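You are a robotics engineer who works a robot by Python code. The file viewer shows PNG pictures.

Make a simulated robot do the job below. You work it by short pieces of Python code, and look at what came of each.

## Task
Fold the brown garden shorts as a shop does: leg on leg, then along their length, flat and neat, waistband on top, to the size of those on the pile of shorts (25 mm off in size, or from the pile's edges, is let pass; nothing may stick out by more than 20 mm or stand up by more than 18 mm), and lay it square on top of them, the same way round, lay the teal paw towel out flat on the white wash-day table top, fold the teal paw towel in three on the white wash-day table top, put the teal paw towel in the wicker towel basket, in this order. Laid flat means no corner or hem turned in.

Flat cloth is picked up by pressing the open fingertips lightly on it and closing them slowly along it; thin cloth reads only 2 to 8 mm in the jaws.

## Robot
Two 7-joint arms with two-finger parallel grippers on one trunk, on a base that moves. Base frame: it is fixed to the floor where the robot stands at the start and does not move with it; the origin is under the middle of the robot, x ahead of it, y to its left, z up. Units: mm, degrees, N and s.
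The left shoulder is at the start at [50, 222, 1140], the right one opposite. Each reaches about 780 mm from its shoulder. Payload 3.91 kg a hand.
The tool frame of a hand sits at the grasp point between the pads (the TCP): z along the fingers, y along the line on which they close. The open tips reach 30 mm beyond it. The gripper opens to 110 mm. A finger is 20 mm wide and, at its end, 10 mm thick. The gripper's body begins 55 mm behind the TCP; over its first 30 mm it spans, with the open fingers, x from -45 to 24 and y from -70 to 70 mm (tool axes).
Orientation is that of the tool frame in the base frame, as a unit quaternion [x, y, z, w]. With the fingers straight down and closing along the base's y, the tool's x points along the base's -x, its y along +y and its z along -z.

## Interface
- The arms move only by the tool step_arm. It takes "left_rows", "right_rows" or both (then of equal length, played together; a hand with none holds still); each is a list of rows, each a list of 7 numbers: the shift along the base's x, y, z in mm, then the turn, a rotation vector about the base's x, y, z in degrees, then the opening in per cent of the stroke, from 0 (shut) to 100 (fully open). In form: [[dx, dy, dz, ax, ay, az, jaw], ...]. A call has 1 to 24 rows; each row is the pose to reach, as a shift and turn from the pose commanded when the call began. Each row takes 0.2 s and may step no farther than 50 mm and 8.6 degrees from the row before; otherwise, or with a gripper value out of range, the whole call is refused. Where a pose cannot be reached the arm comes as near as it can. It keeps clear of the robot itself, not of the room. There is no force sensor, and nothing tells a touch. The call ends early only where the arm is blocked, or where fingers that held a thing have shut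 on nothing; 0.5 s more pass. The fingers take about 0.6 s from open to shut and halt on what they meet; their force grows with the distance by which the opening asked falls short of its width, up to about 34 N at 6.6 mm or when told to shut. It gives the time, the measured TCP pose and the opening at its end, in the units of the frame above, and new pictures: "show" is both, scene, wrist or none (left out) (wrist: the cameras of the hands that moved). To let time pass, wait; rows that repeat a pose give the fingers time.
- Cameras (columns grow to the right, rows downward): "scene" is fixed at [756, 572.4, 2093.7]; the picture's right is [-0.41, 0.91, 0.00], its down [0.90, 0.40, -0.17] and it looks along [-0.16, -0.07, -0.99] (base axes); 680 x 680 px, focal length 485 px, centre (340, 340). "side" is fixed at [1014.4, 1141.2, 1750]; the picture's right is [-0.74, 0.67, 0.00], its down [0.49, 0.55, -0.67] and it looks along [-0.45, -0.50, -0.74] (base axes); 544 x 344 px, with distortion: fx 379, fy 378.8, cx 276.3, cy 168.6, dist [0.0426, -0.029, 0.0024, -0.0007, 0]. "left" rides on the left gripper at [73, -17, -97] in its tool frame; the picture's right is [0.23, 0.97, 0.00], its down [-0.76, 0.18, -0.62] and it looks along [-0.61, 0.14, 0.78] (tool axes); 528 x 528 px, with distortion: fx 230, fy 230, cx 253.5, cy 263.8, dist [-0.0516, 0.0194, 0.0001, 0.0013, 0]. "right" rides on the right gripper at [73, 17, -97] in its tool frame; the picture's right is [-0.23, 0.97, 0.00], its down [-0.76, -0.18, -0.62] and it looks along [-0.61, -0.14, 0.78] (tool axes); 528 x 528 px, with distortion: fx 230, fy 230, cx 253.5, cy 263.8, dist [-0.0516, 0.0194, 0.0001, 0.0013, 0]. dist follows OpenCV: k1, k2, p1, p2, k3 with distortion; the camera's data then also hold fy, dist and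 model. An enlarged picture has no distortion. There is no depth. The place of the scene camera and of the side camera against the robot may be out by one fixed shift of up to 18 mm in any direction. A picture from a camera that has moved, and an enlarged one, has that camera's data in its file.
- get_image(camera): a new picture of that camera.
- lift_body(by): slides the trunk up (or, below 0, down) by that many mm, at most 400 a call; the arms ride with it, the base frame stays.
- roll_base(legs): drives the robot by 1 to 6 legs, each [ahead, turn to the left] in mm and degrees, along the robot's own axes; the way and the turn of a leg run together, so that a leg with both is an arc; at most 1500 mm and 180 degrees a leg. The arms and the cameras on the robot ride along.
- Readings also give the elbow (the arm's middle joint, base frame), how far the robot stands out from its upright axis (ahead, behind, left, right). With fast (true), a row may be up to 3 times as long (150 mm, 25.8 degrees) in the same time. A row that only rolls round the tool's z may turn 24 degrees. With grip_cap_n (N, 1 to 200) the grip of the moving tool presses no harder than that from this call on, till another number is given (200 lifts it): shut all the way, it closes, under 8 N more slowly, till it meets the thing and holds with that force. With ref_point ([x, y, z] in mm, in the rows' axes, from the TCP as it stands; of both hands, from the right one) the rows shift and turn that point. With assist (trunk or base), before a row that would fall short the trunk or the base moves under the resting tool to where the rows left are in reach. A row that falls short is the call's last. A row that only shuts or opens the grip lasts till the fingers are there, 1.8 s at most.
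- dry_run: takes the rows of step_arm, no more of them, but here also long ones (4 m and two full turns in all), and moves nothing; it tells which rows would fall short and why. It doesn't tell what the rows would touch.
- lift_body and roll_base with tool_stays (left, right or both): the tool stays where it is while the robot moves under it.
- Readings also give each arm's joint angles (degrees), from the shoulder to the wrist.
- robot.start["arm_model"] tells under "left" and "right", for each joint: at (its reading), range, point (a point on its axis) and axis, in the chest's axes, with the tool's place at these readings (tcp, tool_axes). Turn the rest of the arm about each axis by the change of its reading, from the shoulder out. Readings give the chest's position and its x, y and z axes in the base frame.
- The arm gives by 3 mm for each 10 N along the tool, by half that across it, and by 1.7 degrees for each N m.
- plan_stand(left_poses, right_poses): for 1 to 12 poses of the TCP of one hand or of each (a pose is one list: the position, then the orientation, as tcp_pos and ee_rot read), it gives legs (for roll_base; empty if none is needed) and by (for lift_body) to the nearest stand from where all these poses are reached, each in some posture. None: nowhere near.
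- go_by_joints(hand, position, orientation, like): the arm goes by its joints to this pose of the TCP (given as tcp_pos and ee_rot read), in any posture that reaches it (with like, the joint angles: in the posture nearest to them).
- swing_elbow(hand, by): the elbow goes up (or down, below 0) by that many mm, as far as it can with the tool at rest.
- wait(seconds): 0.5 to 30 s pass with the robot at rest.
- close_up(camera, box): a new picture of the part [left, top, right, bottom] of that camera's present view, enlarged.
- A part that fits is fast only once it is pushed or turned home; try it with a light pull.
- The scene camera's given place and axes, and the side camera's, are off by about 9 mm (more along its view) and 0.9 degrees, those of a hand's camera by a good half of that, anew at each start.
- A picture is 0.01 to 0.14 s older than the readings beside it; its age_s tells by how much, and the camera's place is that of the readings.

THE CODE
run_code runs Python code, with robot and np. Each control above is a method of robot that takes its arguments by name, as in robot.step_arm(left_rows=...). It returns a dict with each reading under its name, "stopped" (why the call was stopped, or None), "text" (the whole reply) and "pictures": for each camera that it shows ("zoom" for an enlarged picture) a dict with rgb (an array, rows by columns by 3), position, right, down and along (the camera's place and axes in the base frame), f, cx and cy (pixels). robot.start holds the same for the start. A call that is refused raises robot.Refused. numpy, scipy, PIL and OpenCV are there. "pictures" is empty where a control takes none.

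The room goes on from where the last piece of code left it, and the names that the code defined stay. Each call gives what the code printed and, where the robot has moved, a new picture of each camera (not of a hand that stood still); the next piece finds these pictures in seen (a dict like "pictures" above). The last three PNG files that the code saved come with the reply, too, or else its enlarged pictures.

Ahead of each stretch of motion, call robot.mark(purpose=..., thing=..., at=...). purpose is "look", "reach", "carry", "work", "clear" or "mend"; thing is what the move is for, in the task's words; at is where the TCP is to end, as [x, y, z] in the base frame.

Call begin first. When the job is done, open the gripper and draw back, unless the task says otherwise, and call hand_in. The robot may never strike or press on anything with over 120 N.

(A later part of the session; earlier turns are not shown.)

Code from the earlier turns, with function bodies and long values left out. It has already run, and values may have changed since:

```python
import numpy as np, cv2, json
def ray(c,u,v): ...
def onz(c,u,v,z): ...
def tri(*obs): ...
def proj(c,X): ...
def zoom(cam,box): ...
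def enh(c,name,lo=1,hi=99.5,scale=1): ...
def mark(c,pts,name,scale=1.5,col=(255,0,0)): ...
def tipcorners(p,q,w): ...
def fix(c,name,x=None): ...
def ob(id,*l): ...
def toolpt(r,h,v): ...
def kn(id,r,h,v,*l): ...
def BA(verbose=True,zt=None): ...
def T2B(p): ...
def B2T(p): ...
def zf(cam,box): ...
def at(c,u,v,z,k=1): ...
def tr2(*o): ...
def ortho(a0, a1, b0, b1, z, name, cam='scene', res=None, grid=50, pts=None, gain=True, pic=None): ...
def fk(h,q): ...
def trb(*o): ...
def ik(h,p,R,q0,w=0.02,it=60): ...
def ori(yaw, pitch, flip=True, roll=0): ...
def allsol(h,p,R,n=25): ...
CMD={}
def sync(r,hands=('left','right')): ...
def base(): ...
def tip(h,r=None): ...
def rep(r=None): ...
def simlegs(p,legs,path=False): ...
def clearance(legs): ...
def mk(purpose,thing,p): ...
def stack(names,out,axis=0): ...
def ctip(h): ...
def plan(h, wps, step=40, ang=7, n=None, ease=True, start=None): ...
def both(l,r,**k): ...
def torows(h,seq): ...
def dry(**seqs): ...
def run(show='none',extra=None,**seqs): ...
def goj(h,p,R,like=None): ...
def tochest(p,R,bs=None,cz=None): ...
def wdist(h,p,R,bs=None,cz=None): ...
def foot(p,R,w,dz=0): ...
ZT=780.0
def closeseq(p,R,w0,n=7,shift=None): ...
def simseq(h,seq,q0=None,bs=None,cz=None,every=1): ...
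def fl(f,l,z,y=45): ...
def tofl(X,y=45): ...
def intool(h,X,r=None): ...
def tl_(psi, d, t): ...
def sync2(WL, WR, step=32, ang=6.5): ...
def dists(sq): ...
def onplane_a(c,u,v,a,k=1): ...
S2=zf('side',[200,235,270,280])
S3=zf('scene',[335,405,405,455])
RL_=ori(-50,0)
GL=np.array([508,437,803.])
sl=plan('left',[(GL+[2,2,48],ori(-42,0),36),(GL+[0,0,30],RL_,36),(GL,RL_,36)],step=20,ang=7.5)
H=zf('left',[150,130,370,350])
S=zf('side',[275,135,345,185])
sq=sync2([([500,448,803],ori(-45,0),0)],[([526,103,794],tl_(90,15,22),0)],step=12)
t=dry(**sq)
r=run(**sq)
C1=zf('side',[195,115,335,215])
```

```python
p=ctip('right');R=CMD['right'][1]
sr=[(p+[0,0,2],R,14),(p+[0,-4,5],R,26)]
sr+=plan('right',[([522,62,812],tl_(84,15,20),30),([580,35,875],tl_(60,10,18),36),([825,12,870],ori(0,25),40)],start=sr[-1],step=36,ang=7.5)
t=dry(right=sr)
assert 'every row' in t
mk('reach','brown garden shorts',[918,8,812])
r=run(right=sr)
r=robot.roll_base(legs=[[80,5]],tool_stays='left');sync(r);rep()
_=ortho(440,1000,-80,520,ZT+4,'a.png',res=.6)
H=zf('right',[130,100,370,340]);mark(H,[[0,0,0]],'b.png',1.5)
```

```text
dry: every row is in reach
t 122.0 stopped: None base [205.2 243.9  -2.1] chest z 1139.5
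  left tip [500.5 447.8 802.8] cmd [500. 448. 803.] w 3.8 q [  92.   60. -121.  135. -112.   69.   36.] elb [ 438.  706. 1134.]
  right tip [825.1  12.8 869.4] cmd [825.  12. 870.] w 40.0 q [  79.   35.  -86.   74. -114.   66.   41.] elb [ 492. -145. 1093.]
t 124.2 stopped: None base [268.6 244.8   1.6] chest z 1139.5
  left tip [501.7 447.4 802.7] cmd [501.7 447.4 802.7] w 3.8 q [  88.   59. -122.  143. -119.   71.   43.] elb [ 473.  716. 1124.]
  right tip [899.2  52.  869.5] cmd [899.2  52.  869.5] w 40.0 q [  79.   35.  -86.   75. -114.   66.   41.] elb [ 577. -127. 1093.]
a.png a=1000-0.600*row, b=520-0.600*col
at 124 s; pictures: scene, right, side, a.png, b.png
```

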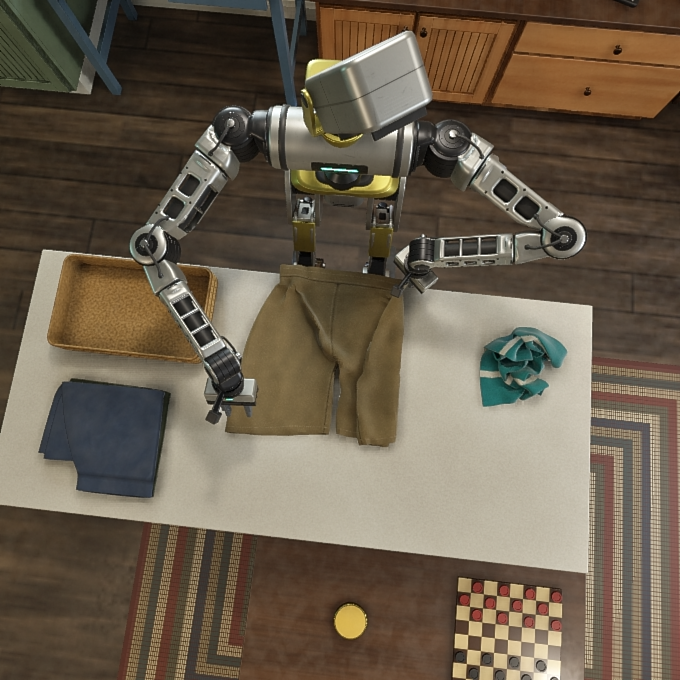

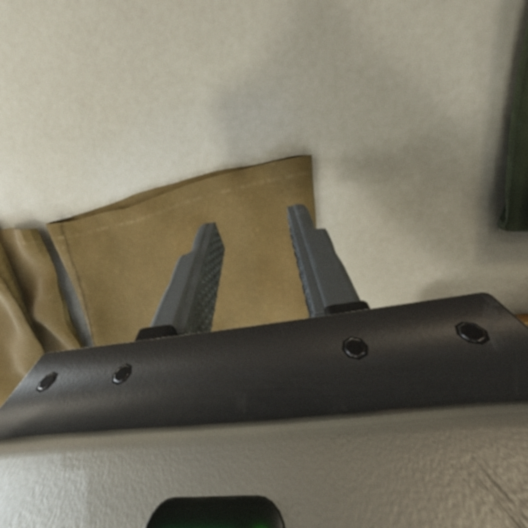

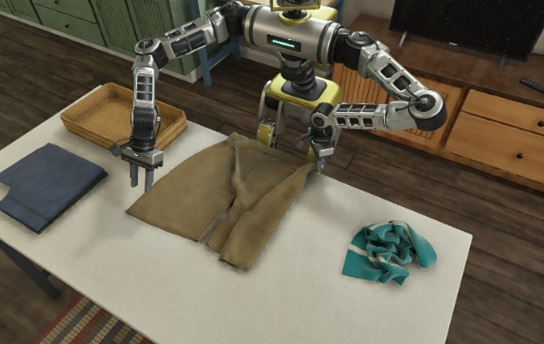

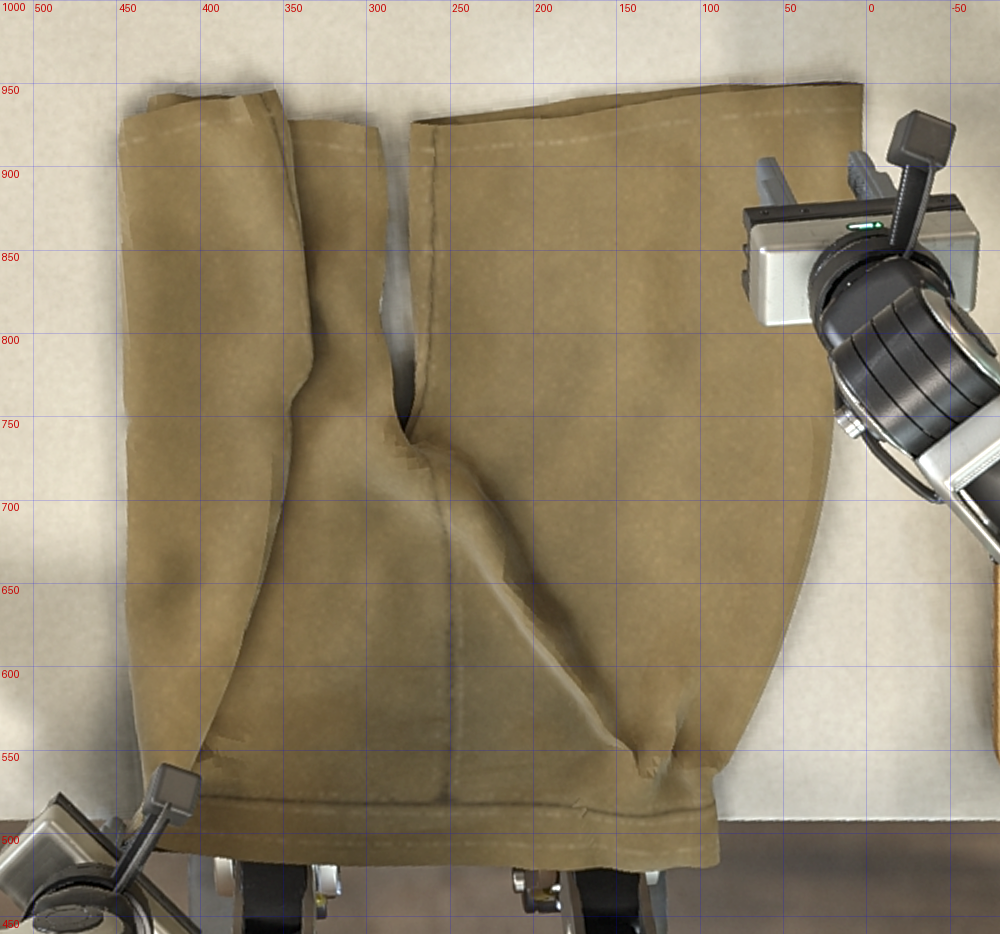

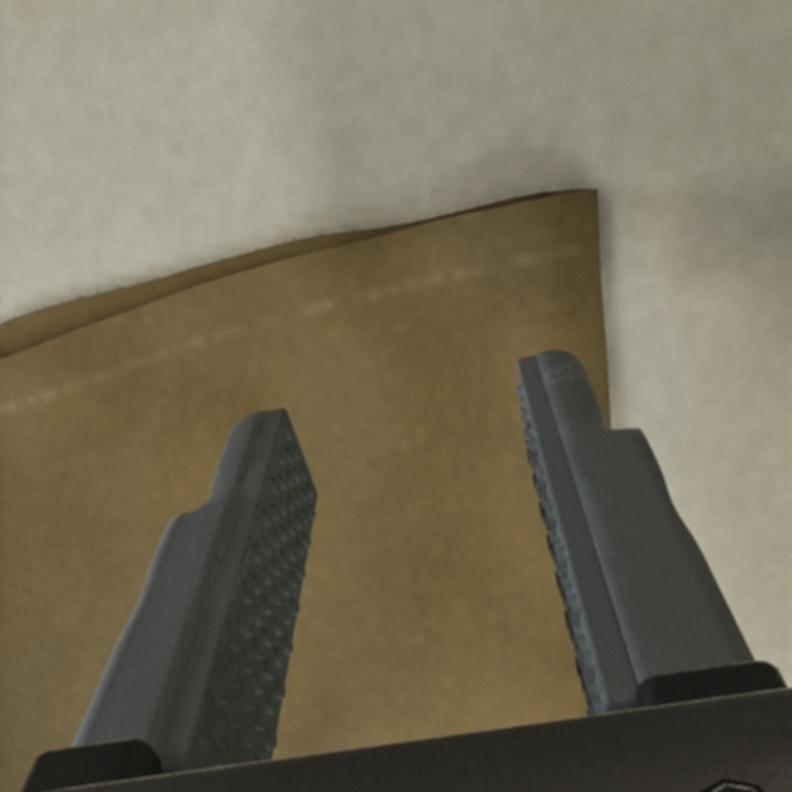

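```python
def pinchz(pitch,thick,press=2.5): return ZT+9*np.sin(np.radians(pitch))+thick-press
def descend(h,G,R,w,via=(),step=25,back=0):
    G=np.array(G,float)
    return plan(h,list(via)+[(G+[0,0,25],R,w),(G+[0,0,6],R,w)],step=step)+[(G+[0,0,2],R,w),(G,R,w)]
R=ori(0,22);G=np.array([938,10,pinchz(22,2.7)])
sr=descend('right',G,R,40)+closeseq(G,R,40,6)
t=dry(right=sr);assert 'every row' in t
r=run(right=sr)
H=zf('right',[150,130,350,330]);mark(H,[[0,0,0]],'b.png',1.5)
assert r['right_grip_width']>2
mk('work','brown garden shorts',[927,-18,822])
r=run(right=plan('right',[([938,0,792],R,0),([938,-18,792],R,0)],step=10))
_=ortho(440,1000,-80,520,ZT+4,'a.png',res=.6)
```

```text
dry: every row is in reach
t 133.3 stopped: None base [268.7 244.7   1.7] chest z 1139.5
  left tip [501.5 447.6 802.8] cmd [501.7 447.4 802.7] w 3.8 q [  88.   59. -122.  143. -119.   71.   43.] elb [ 473.  716. 1124.]
  right tip [938.6  11.3 786.1] cmd [938.   10.  783.6] w 2.4 q [  72.   26.  -85.   47. -110.   57.   27.] elb [ 590.  -82. 1057.]
t 134.6 stopped: None base [268.7 244.7   1.7] chest z 1139.5
  left tip [501.9 447.5 802.8] cmd [501.7 447.4 802.7] w 3.8 q [  88.   59. -122.  143. -119.   71.   43.] elb [ 473.  716. 1124.]
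  right tip [937.9 -18.  792.2] cmd [938. -18. 792.] w 2.4 q [  72.   29.  -84.   47. -108.   57.   23.] elb [ 585.  -97. 1060.]
a.png a=1000-0.600*row, b=520-0.600*col
at 135 s; pictures: scene, right, side, b.png, a.png
```

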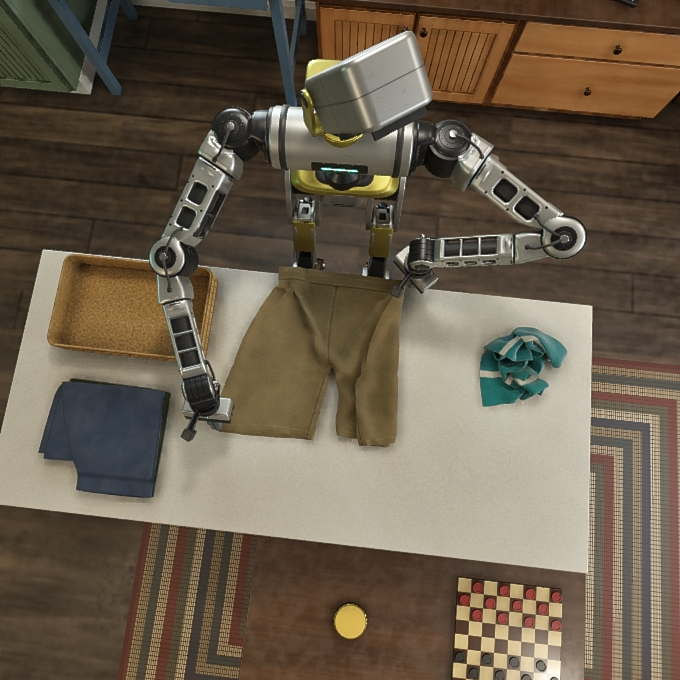

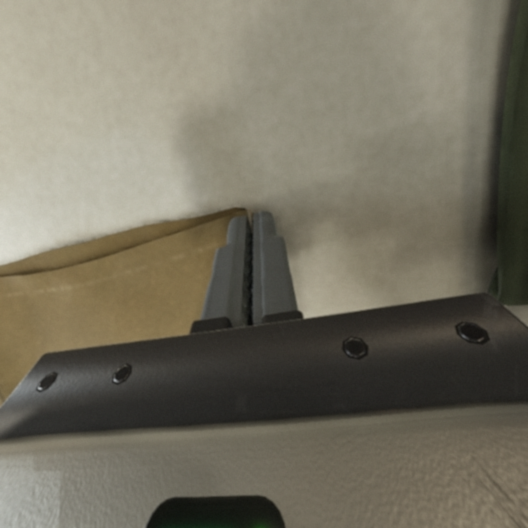

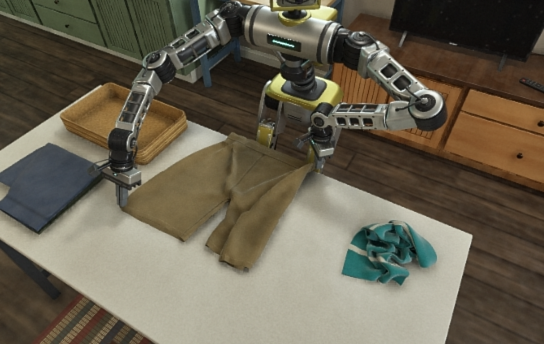

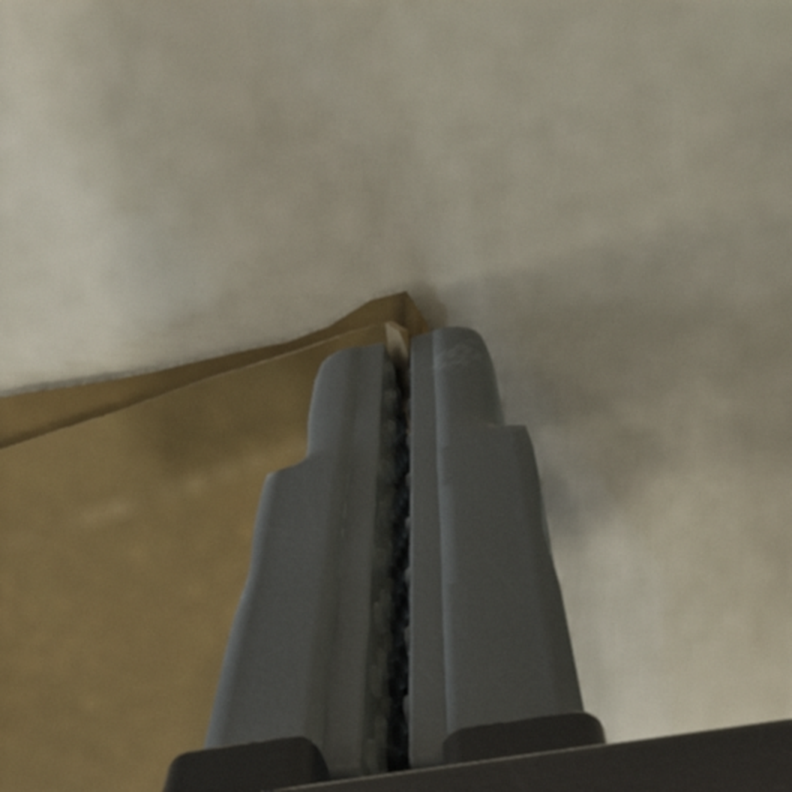

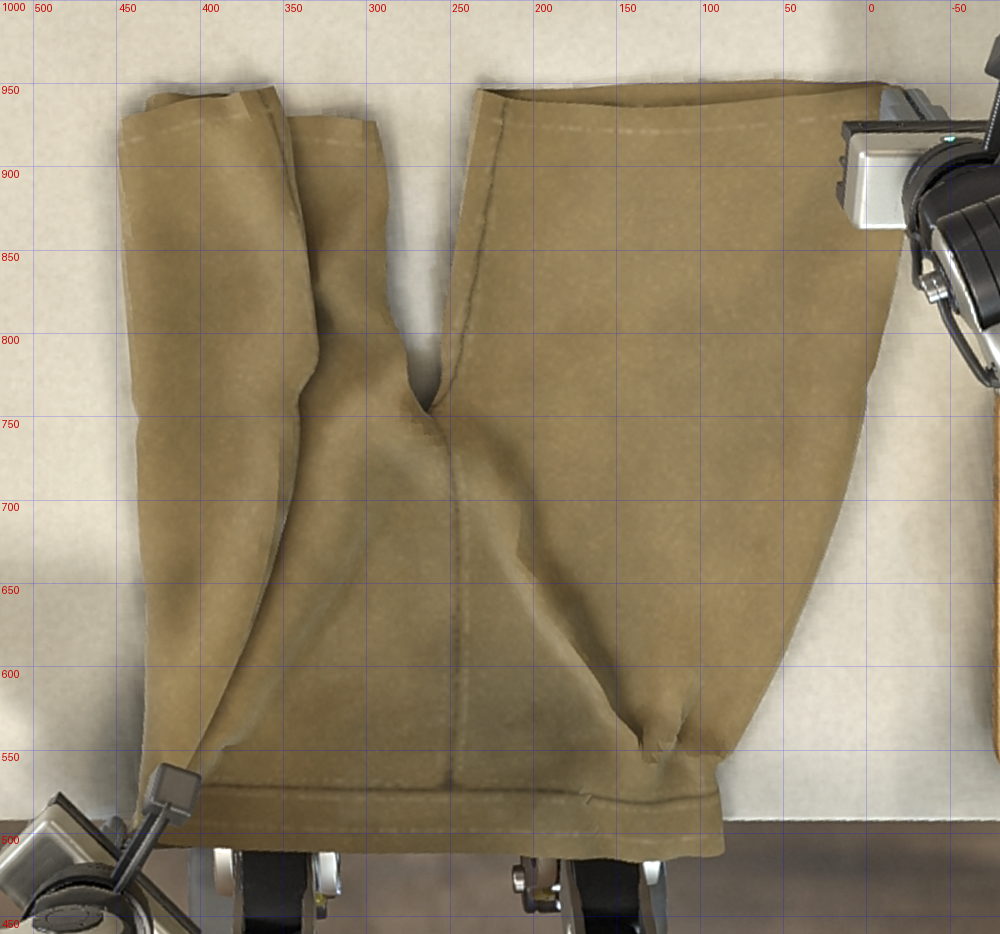

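```python
R=ori(0,22)
sr=[(np.array([938,-19,788.]),R,0),(np.array([938,-19,788.]),R,16),(np.array([938,-21,792.]),R,30)]
sr+=plan('right',[([936,-22,825],R,36),([925,120,895],ori(8,36),44),([915,320,915],ori(16,46),44)],start=sr[-1],step=42)
sl=[(ctip('left'),CMD['left'][1],0)]*6
sl+=plan('left',[([502,420,840],ori(-35,0),0),([505,345,872],ori(-15,0),0)],n=len(sr)-6)
t=dry(right=sr,left=sl);assert 'every row' in t
mk('reach','brown garden shorts',[920,355,810])
r=run(right=sr,left=sl)
r=robot.lift_body(by=-60,tool_stays='left');sync(r);rep()
_=ortho(440,1000,-80,520,ZT+4,'a.png',res=.6)
H=zf('right',[130,130,370,370]);mark(H,[[0,0,0]],'b.png',2)
S2=zf('side',[185,210,285,280]);mark(S2,[[0,0,0]],'c.png',2)
```

```text
dry: left hand would fall short: row 8, 9, 10, 11 (row 8: joint 4 at its end (1 is at the shoulder); short by 10.0 mm and 2.0 degrees; another posture of the arm reaches the last pose; with assist the robot looks for a place from which the rows are in reach)
Traceback (most recent call last):
  File "code54", line 7, in <module>
    t=dry(right=sr,left=sl);assert 'every row' in t
                                   ^^^^^^^^^^^^^^^^
AssertionError
at 135 s; pictures: scene, side
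```

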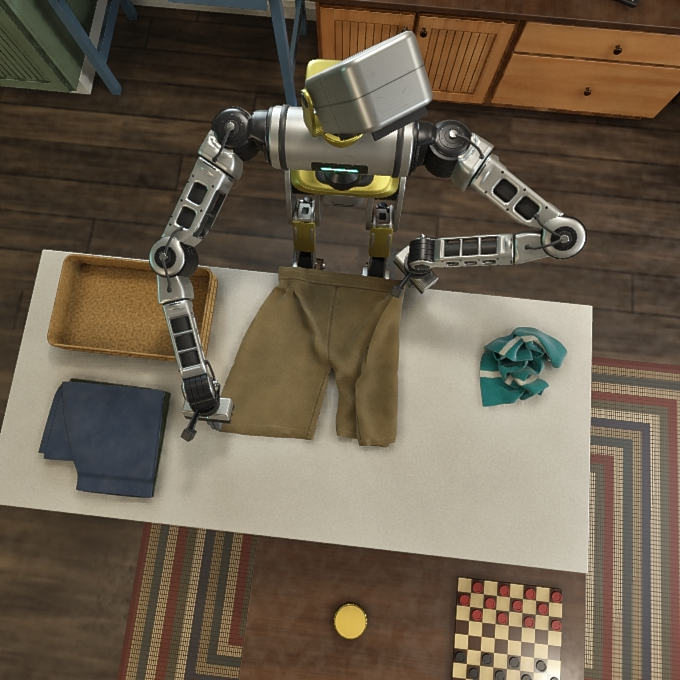

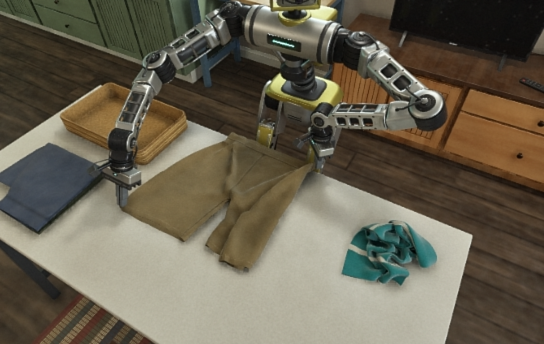

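```python
sl=[(ctip('left'),CMD['left'][1],0)]*5
sl+=plan('left',[([502,425,825],tl_(-38,150,8),0),([505,345,868],tl_(-15,150,10),0)],n=len(sr)-5)
t=dry(right=sr,left=sl);assert 'every row' in t
mk('reach','brown garden shorts',[920,355,810])
r=run(right=sr,left=sl)
r=robot.lift_body(by=-60,tool_stays='left');sync(r);rep()
_=ortho(440,1000,-80,520,ZT+4,'a.png',res=.6)
H=zf('right',[130,130,370,370]);mark(H,[[0,0,0]],'b.png',2)
S2=zf('side',[185,210,285,280]);mark(S2,[[0,0,0]],'c.png',2)
```

```text
dry: every row is in reach
t 139.0 stopped: None base [268.7 244.7   1.7] chest z 1144.6
  left tip [504.1 345.  867.8] cmd [505. 345. 868.] w 3.8 q [  92.   30. -106.  132.  -90.   81.   85.] elb [ 575.  605. 1148.]
  right tip [915.1 319.7 915. ] cmd [915. 320. 915.] w 44.3 q [  79.    4.  -88.   65. -139.   58.   59.] elb [ 616.   29. 1088.]
t 140.5 stopped: None base [268.7 244.7   1.7] chest z 1084.6
  left tip [504.4 345.2 868. ] cmd [504.4 345.2 868. ] w 3.8 q [ 99.  31. -98. 134. -78.  86.  84.] elb [ 569.  611. 1123.]
  right tip [915.4 319.9 855.2] cmd [915.4 319.9 855.2] w 44.3 q [  79.    4.  -88.   65. -139.   58.   59.] elb [ 616.   29. 1028.]
a.png a=1000-0.600*row, b=520-0.600*col
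at 141 s; pictures: scene, right, left, side, a.png, b.png, c.png
```

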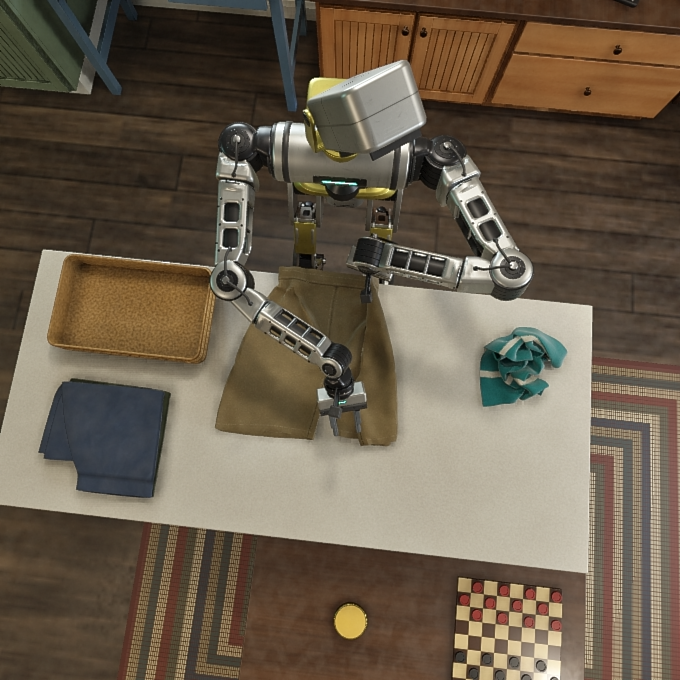

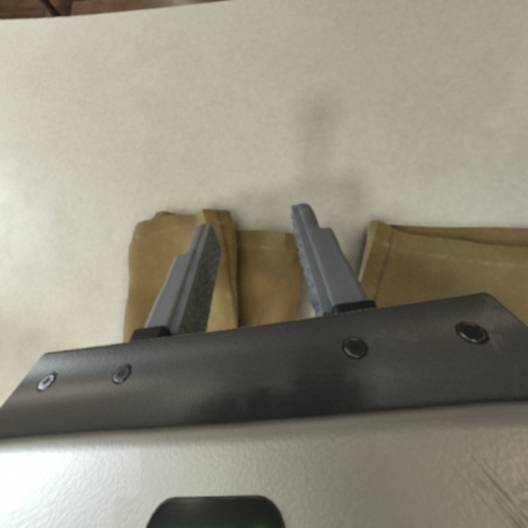

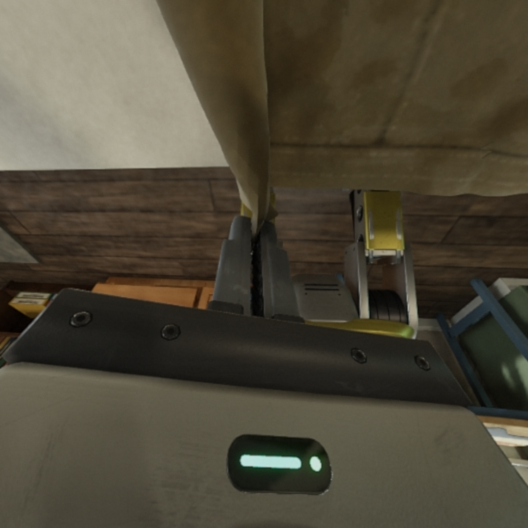

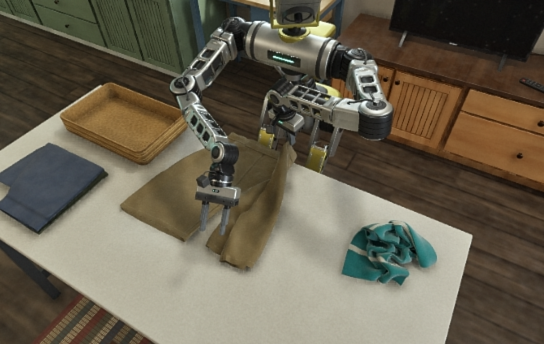

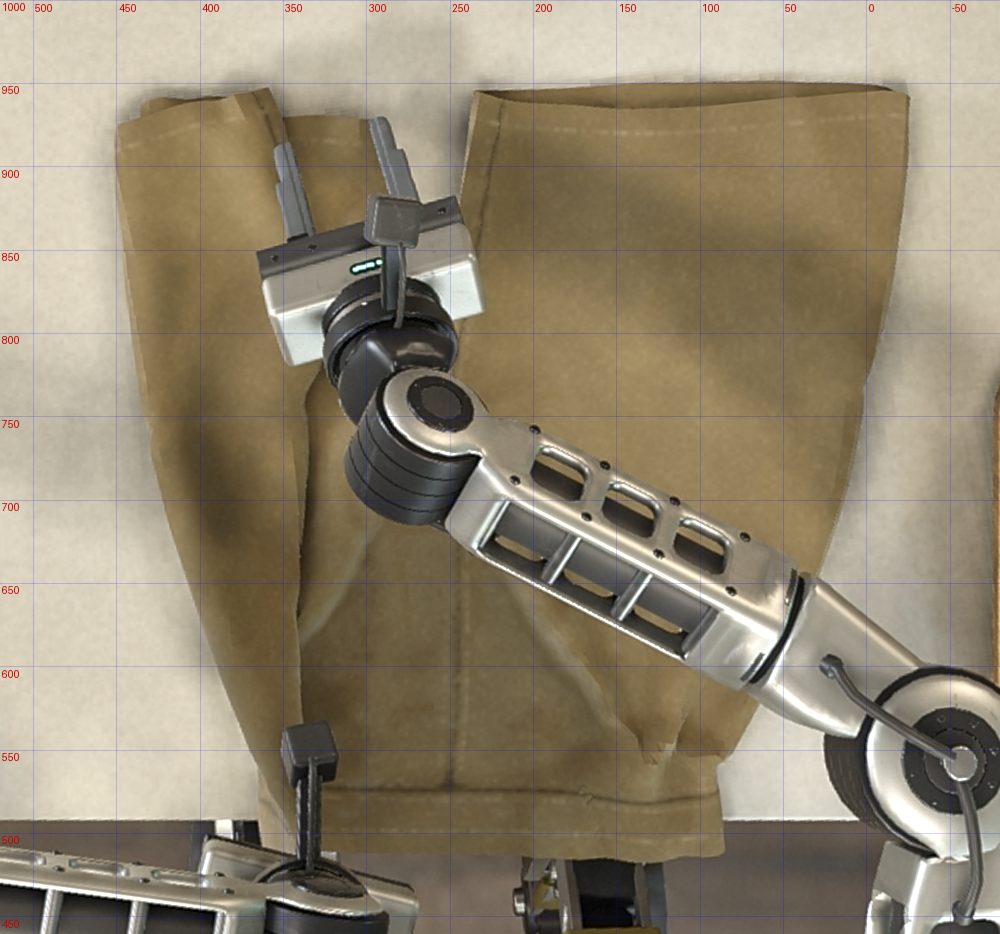

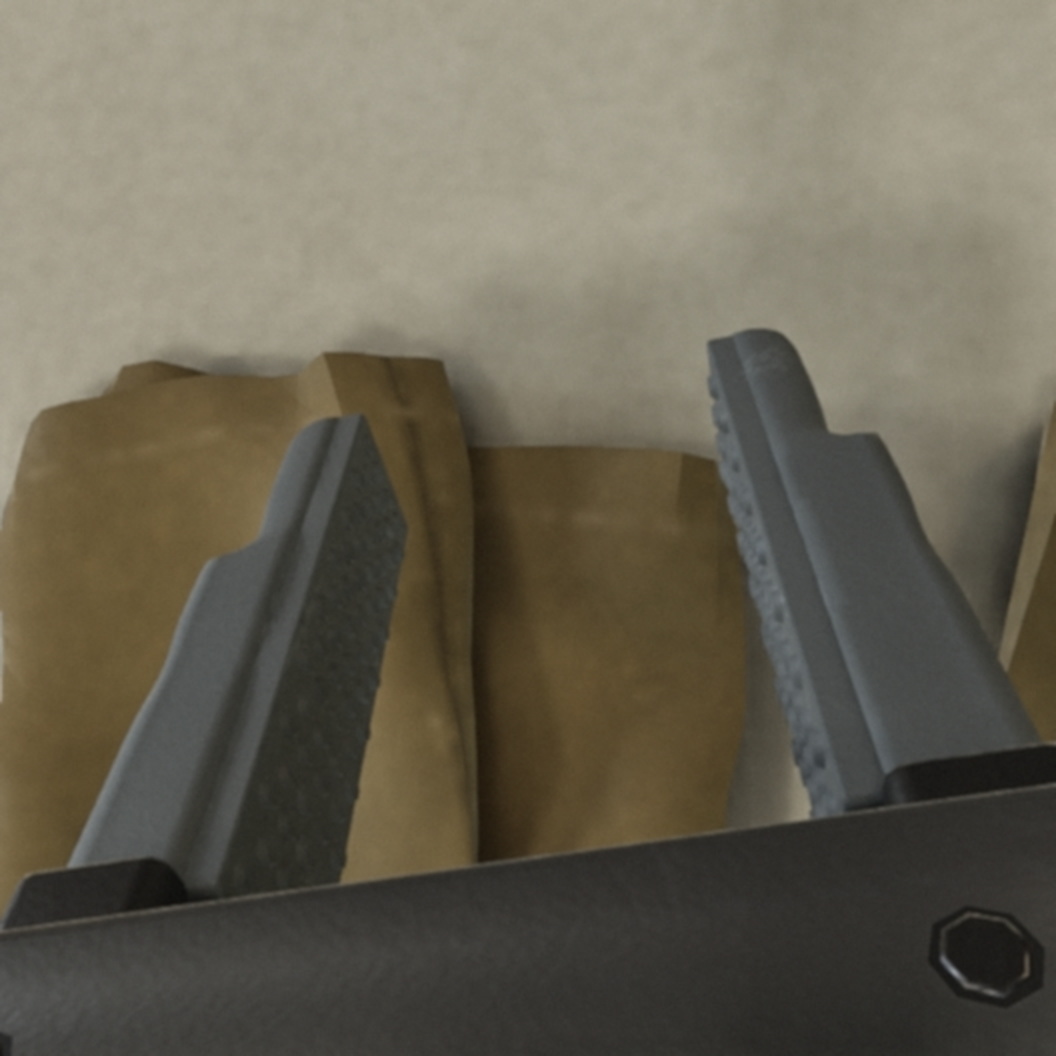

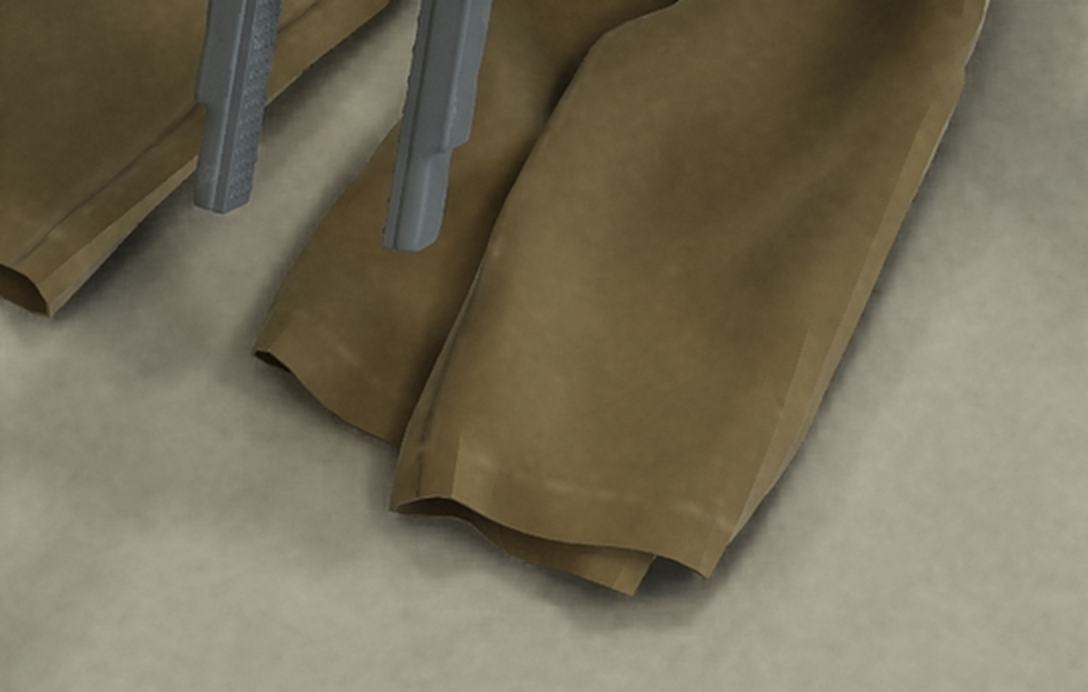

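```python
R=ori(16,46);G=np.array([940,365,791.]);print(wdist('right',G,R))
sr=plan('right',[(G+[-4,-4,28],R,44),(G,R,44)],step=22)+closeseq(G,R,44,6)
t=dry(right=sr);assert 'every row' in t
r=run(right=sr)
H=zf('right',[150,130,350,330]);mark(H,[[0,0,0]],'b.png',1.5)
S2=zf('side',[185,210,285,280]);mark(S2,[[0,0,0]],'c.png',2)
```

```text
567
dry: every row is in reach
t 153.9 stopped: None base [268.7 244.7   1.7] chest z 1084.9
  left tip [504.4 345.1 867.7] cmd [504.4 345.2 868. ] w 3.8 q [ 99.  31. -98. 134. -78.  86.  84.] elb [ 569.  610. 1123.]
  right tip [939.5 365.3 791.5] cmd [940. 365. 791.] w 3.8 q [  73.  -13.  -89.   36. -140.   45.   53.] elb [ 594.  114. 1002.]
at 154 s; pictures: scene, right, side, b.png, c.png
```

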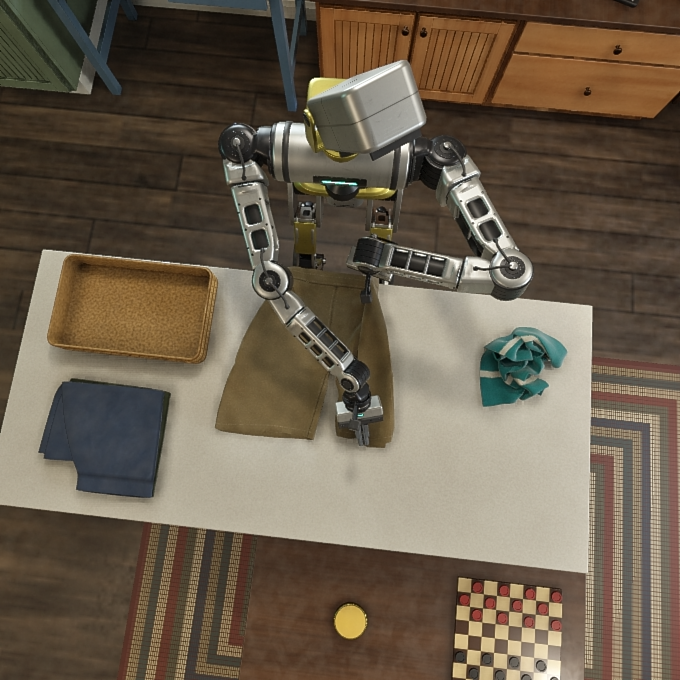

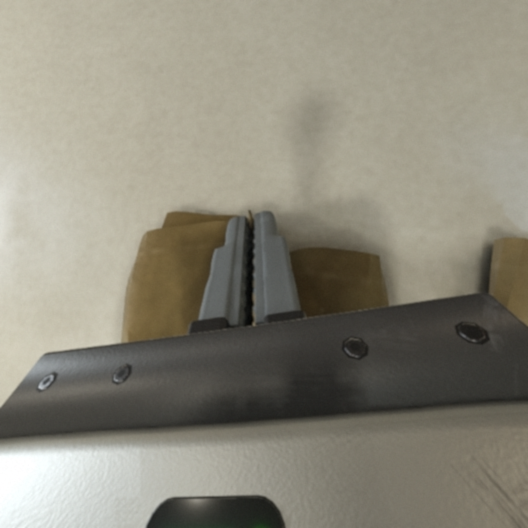

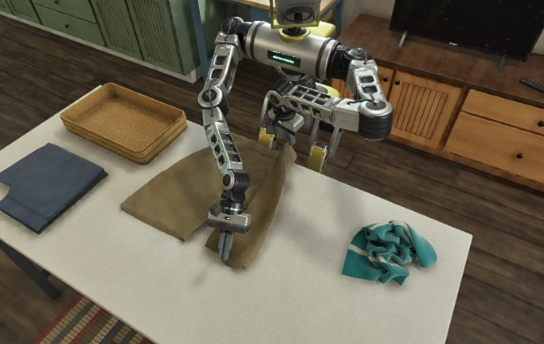

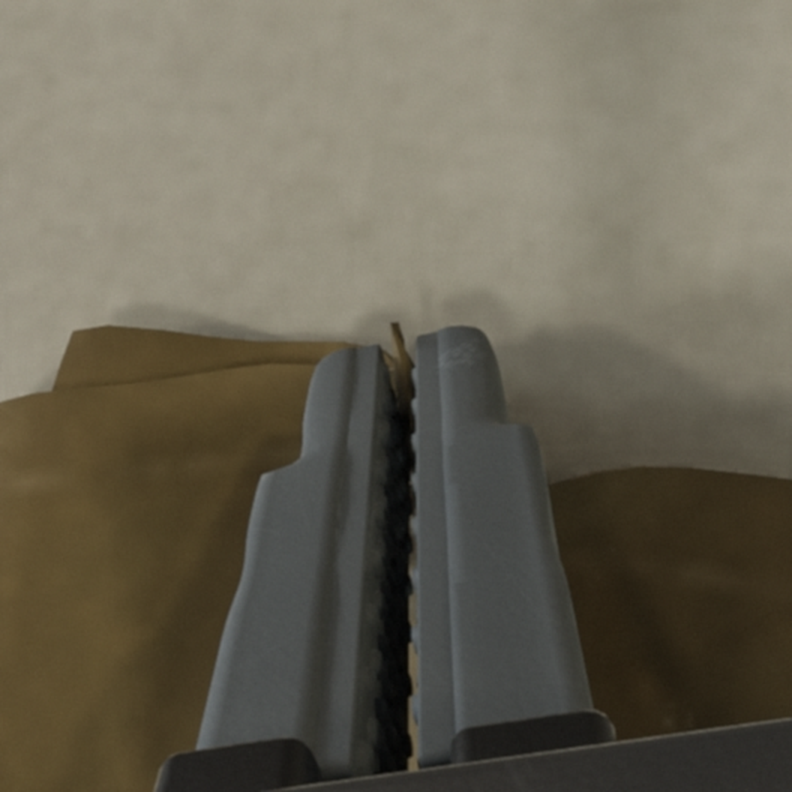

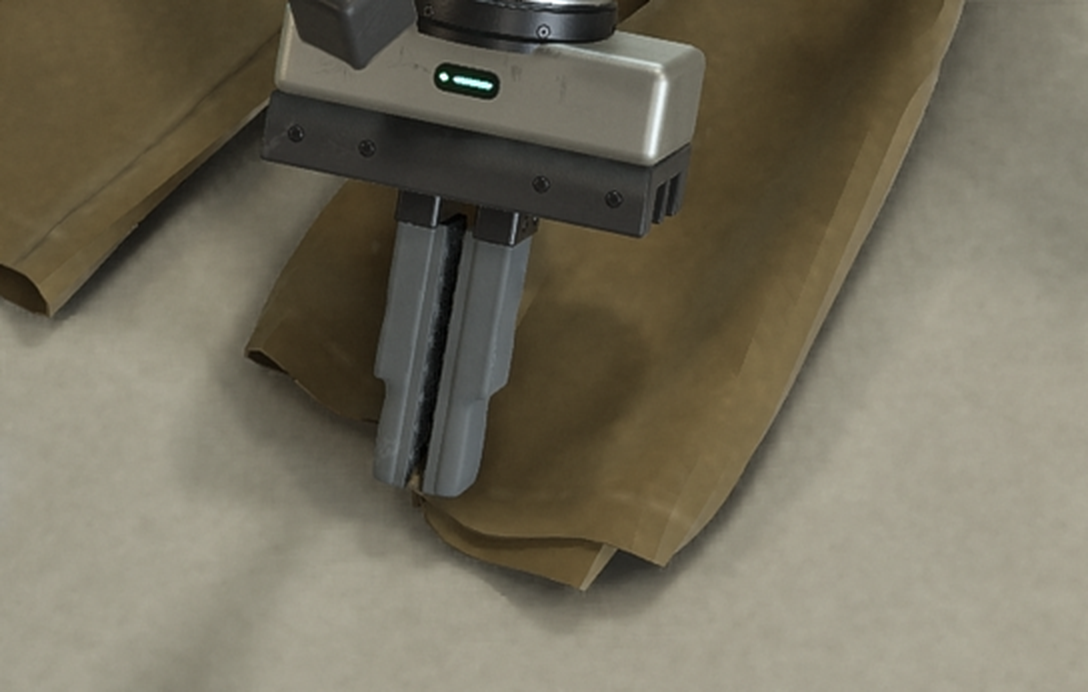

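```python
WL=[([506,325,885],tl_(-12,150,10),0),([506,258,900],tl_(-5,130,10),0),([507,172,870],tl_(0,100,14),0),([507,118,818],tl_(5,90,18),0)]
WR=[([940,335,855],ori(15,47),0),([940,215,905],ori(10,42),0),([939,75,872],ori(6,35),0),([937,4,820],ori(2,28),0)]
sq=sync2(WL,WR,step=30);dists(sq)
t=dry(**sq);assert 'every row' in t
mk('work','brown garden shorts',[925,-2,825])
r=run(**sq)
_=ortho(440,1000,-100,400,ZT+6,'a.png',res=.55)
S2=zf('side',[100,110,310,280]);mark(S2,[[0,0,0]],'c.png',2)
```

```text
[441, 437, 435, 435, 434, 434, 435, 436, 437, 439, 440, 441, 443, 444, 444, 445, 445]
dry: left hand would fall short: row 17 (row 17: joint 2 at its end (1 is at the shoulder); short by 5.0 mm and 0.0 degrees; no clear posture reaches the last pose from here; with assist the robot looks for a place from which the rows are in reach)
Traceback (most recent call last):
  File "code57", line 5, in <module>
    t=dry(**sq);assert 'every row' in t
                       ^^^^^^^^^^^^^^^^
AssertionError
at 154 s; pictures: scene, side
```

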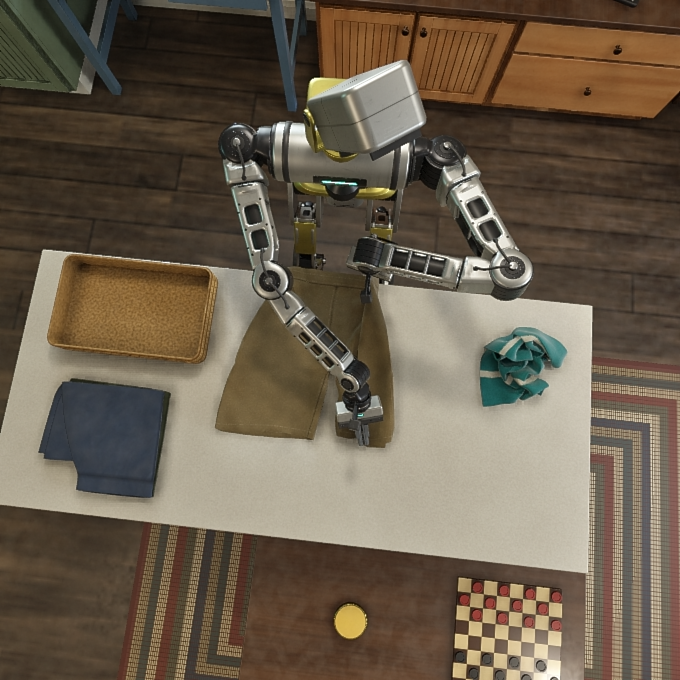

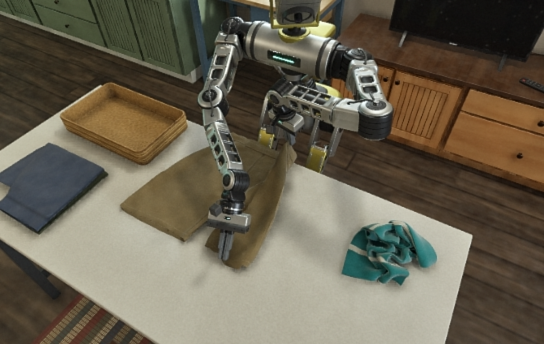

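```python
WL=[([506,325,885],tl_(-12,150,9),0),([506,258,900],tl_(-5,150,6),0),([507,172,870],tl_(0,150,3),0),([507,118,818],tl_(0,90,2),0)]
sq=sync2(WL,WR,step=30)
ext=dict(left=sq['left']+[(np.array([507,100,790.]),sq['left'][-1][1],0)],right=sq['right']+[sq['right'][-1]])
t=dry(**ext);assert 'every row' in t
mk('work','brown garden shorts',[925,-2,825])
r=run(**sq)
_=ortho(440,1000,-100,400,ZT+6,'a.png',res=.55)
S2=zf('side',[100,110,310,280]);mark(S2,[[0,0,0]],'c.png',2)
```

```text
dry: every row is in reach
t 157.8 stopped: None base [268.7 244.7   1.7] chest z 1084.6
  left tip [506.5 117.8 817.4] cmd [507. 118. 818.] w 3.8 q [  96.  -15. -103.  100.  -86.   76.  112.] elb [ 594.  376. 1111.]
  right tip [936.7   3.4 819.6] cmd [937.   4. 820.] w 3.8 q [  78.   36.  -82.   65. -114.   62.   32.] elb [ 575. -130. 1033.]
a.png a=1000-0.550*row, b=400-0.550*col
at 158 s; pictures: scene, right, left, side, a.png, c.png
```

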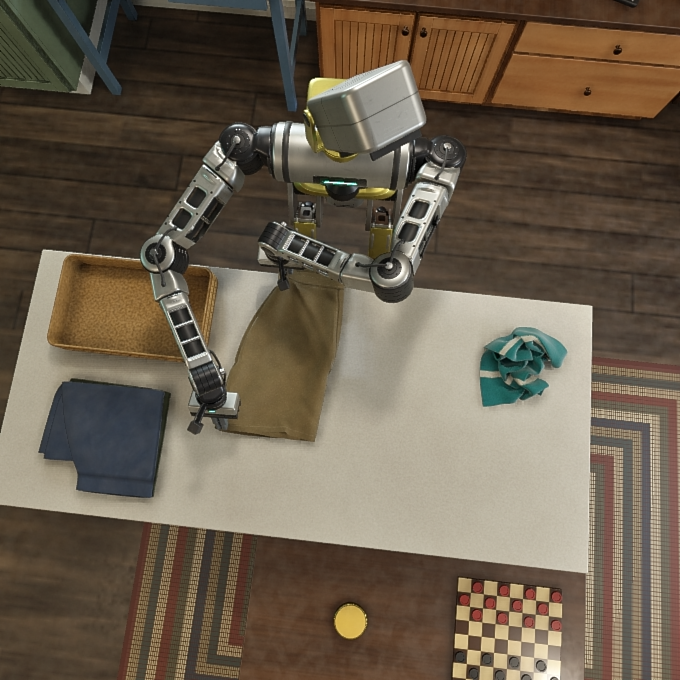

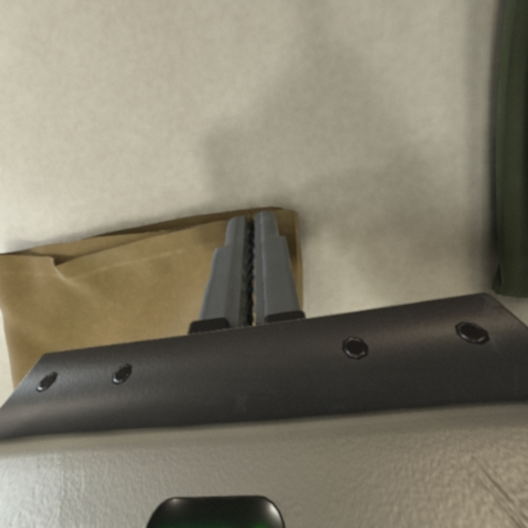

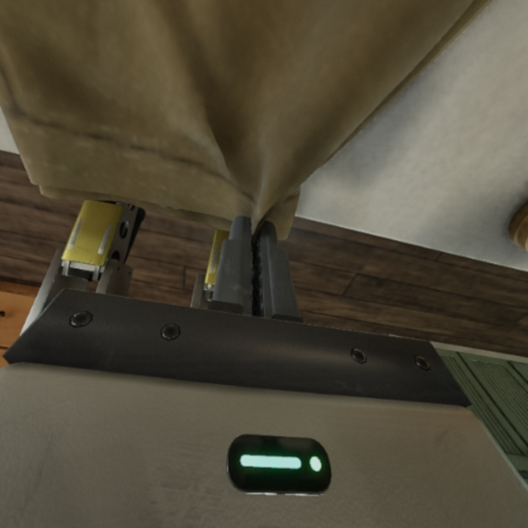

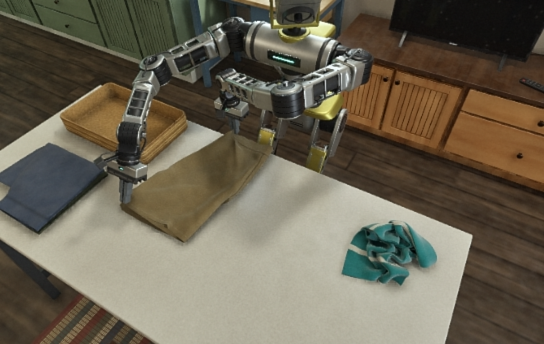

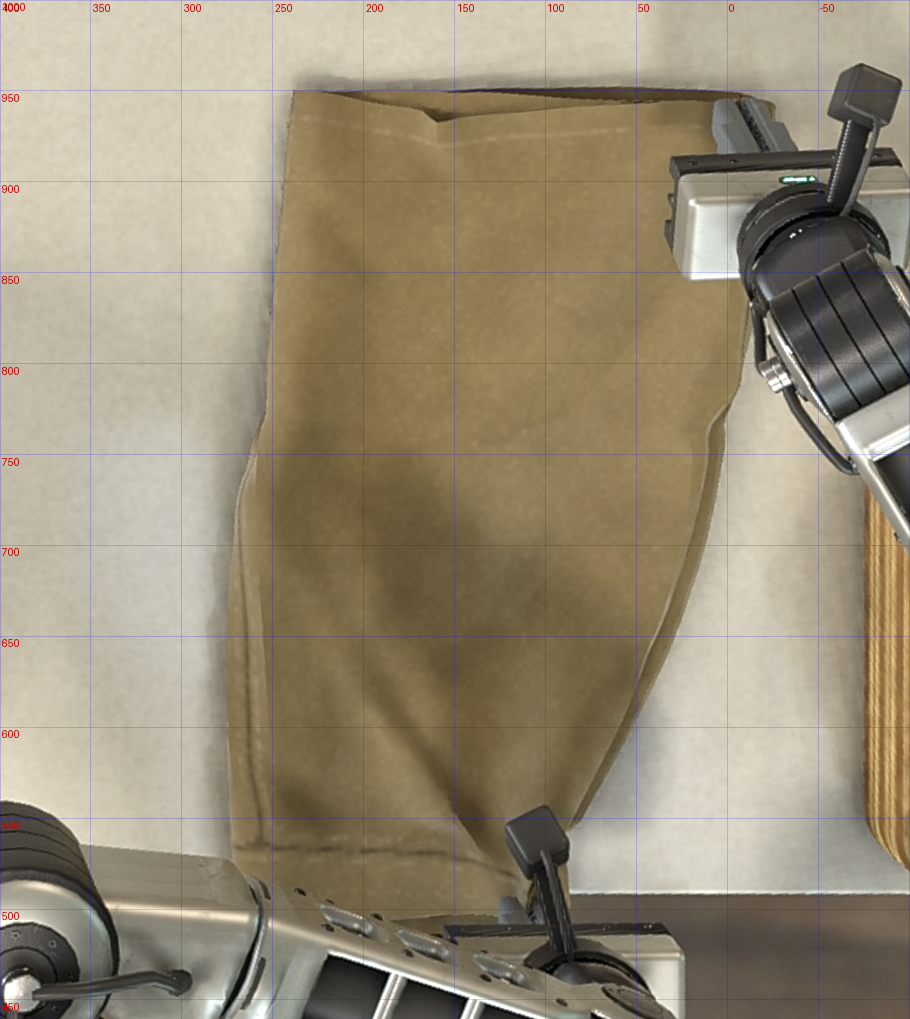

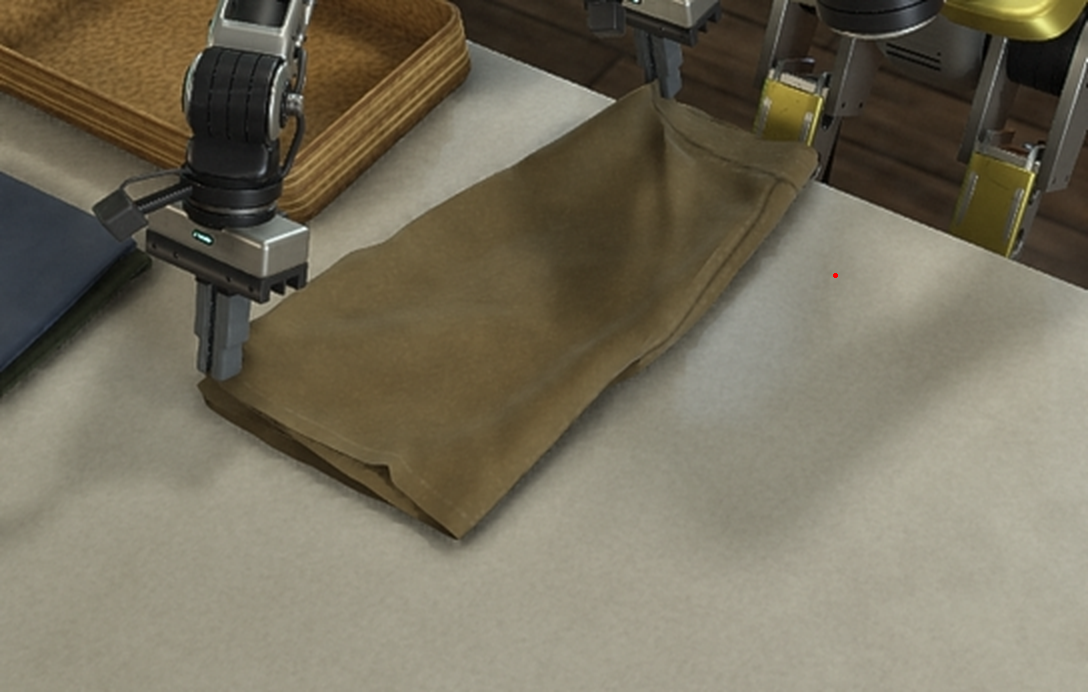

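```python
RL_=tl_(0,90,2);RR_=ori(2,28)
pl=np.array([505,102,790.]);pr=np.array([937,-8,794.])
sq=sync2([(pl,RL_,0)],[(pr,RR_,0)],step=12)
sq['left']+=[(pl,RL_,14),(pl+[0,-3,3],RL_,30),(pl+[0,-5,20],RL_,40),(pl+[0,8,55],RL_,40)]
sq['right']+=[(pr,RR_,14),(pr+[0,-3,3],RR_,30),(pr+[-4,-5,20],RR_,40),(pr+[-20,-12,55],RR_,40)]
t=dry(**sq);assert 'every row' in t
r=run(**sq)
_=ortho(440,1000,-100,400,ZT+6,'a.png',res=.55)
S2=zf('side',[100,110,310,280]);mark(S2,[[0,0,0]],'c.png',2)
H=zf('left',[0,60,380,330]);mark(H,[[0,0,0]],'b.png',2)
```

```text
dry: every row is in reach
t 160.2 stopped: None base [268.7 244.7   1.7] chest z 1084.5
  left tip [504.8 110.3 844.9] cmd [505. 110. 845.] w 39.7 q [ 99. -16. -99.  99. -83.  79. 112.] elb [ 592.  373. 1123.]
  right tip [916.4 -19.6 848.6] cmd [917. -20. 849.] w 39.7 q [  79.   43.  -80.   74. -113.   66.   33.] elb [ 557. -159. 1045.]
a.png a=1000-0.550*row, b=400-0.550*col
at 160 s; pictures: scene, right, left, side, a.png, c.png, b.png
```

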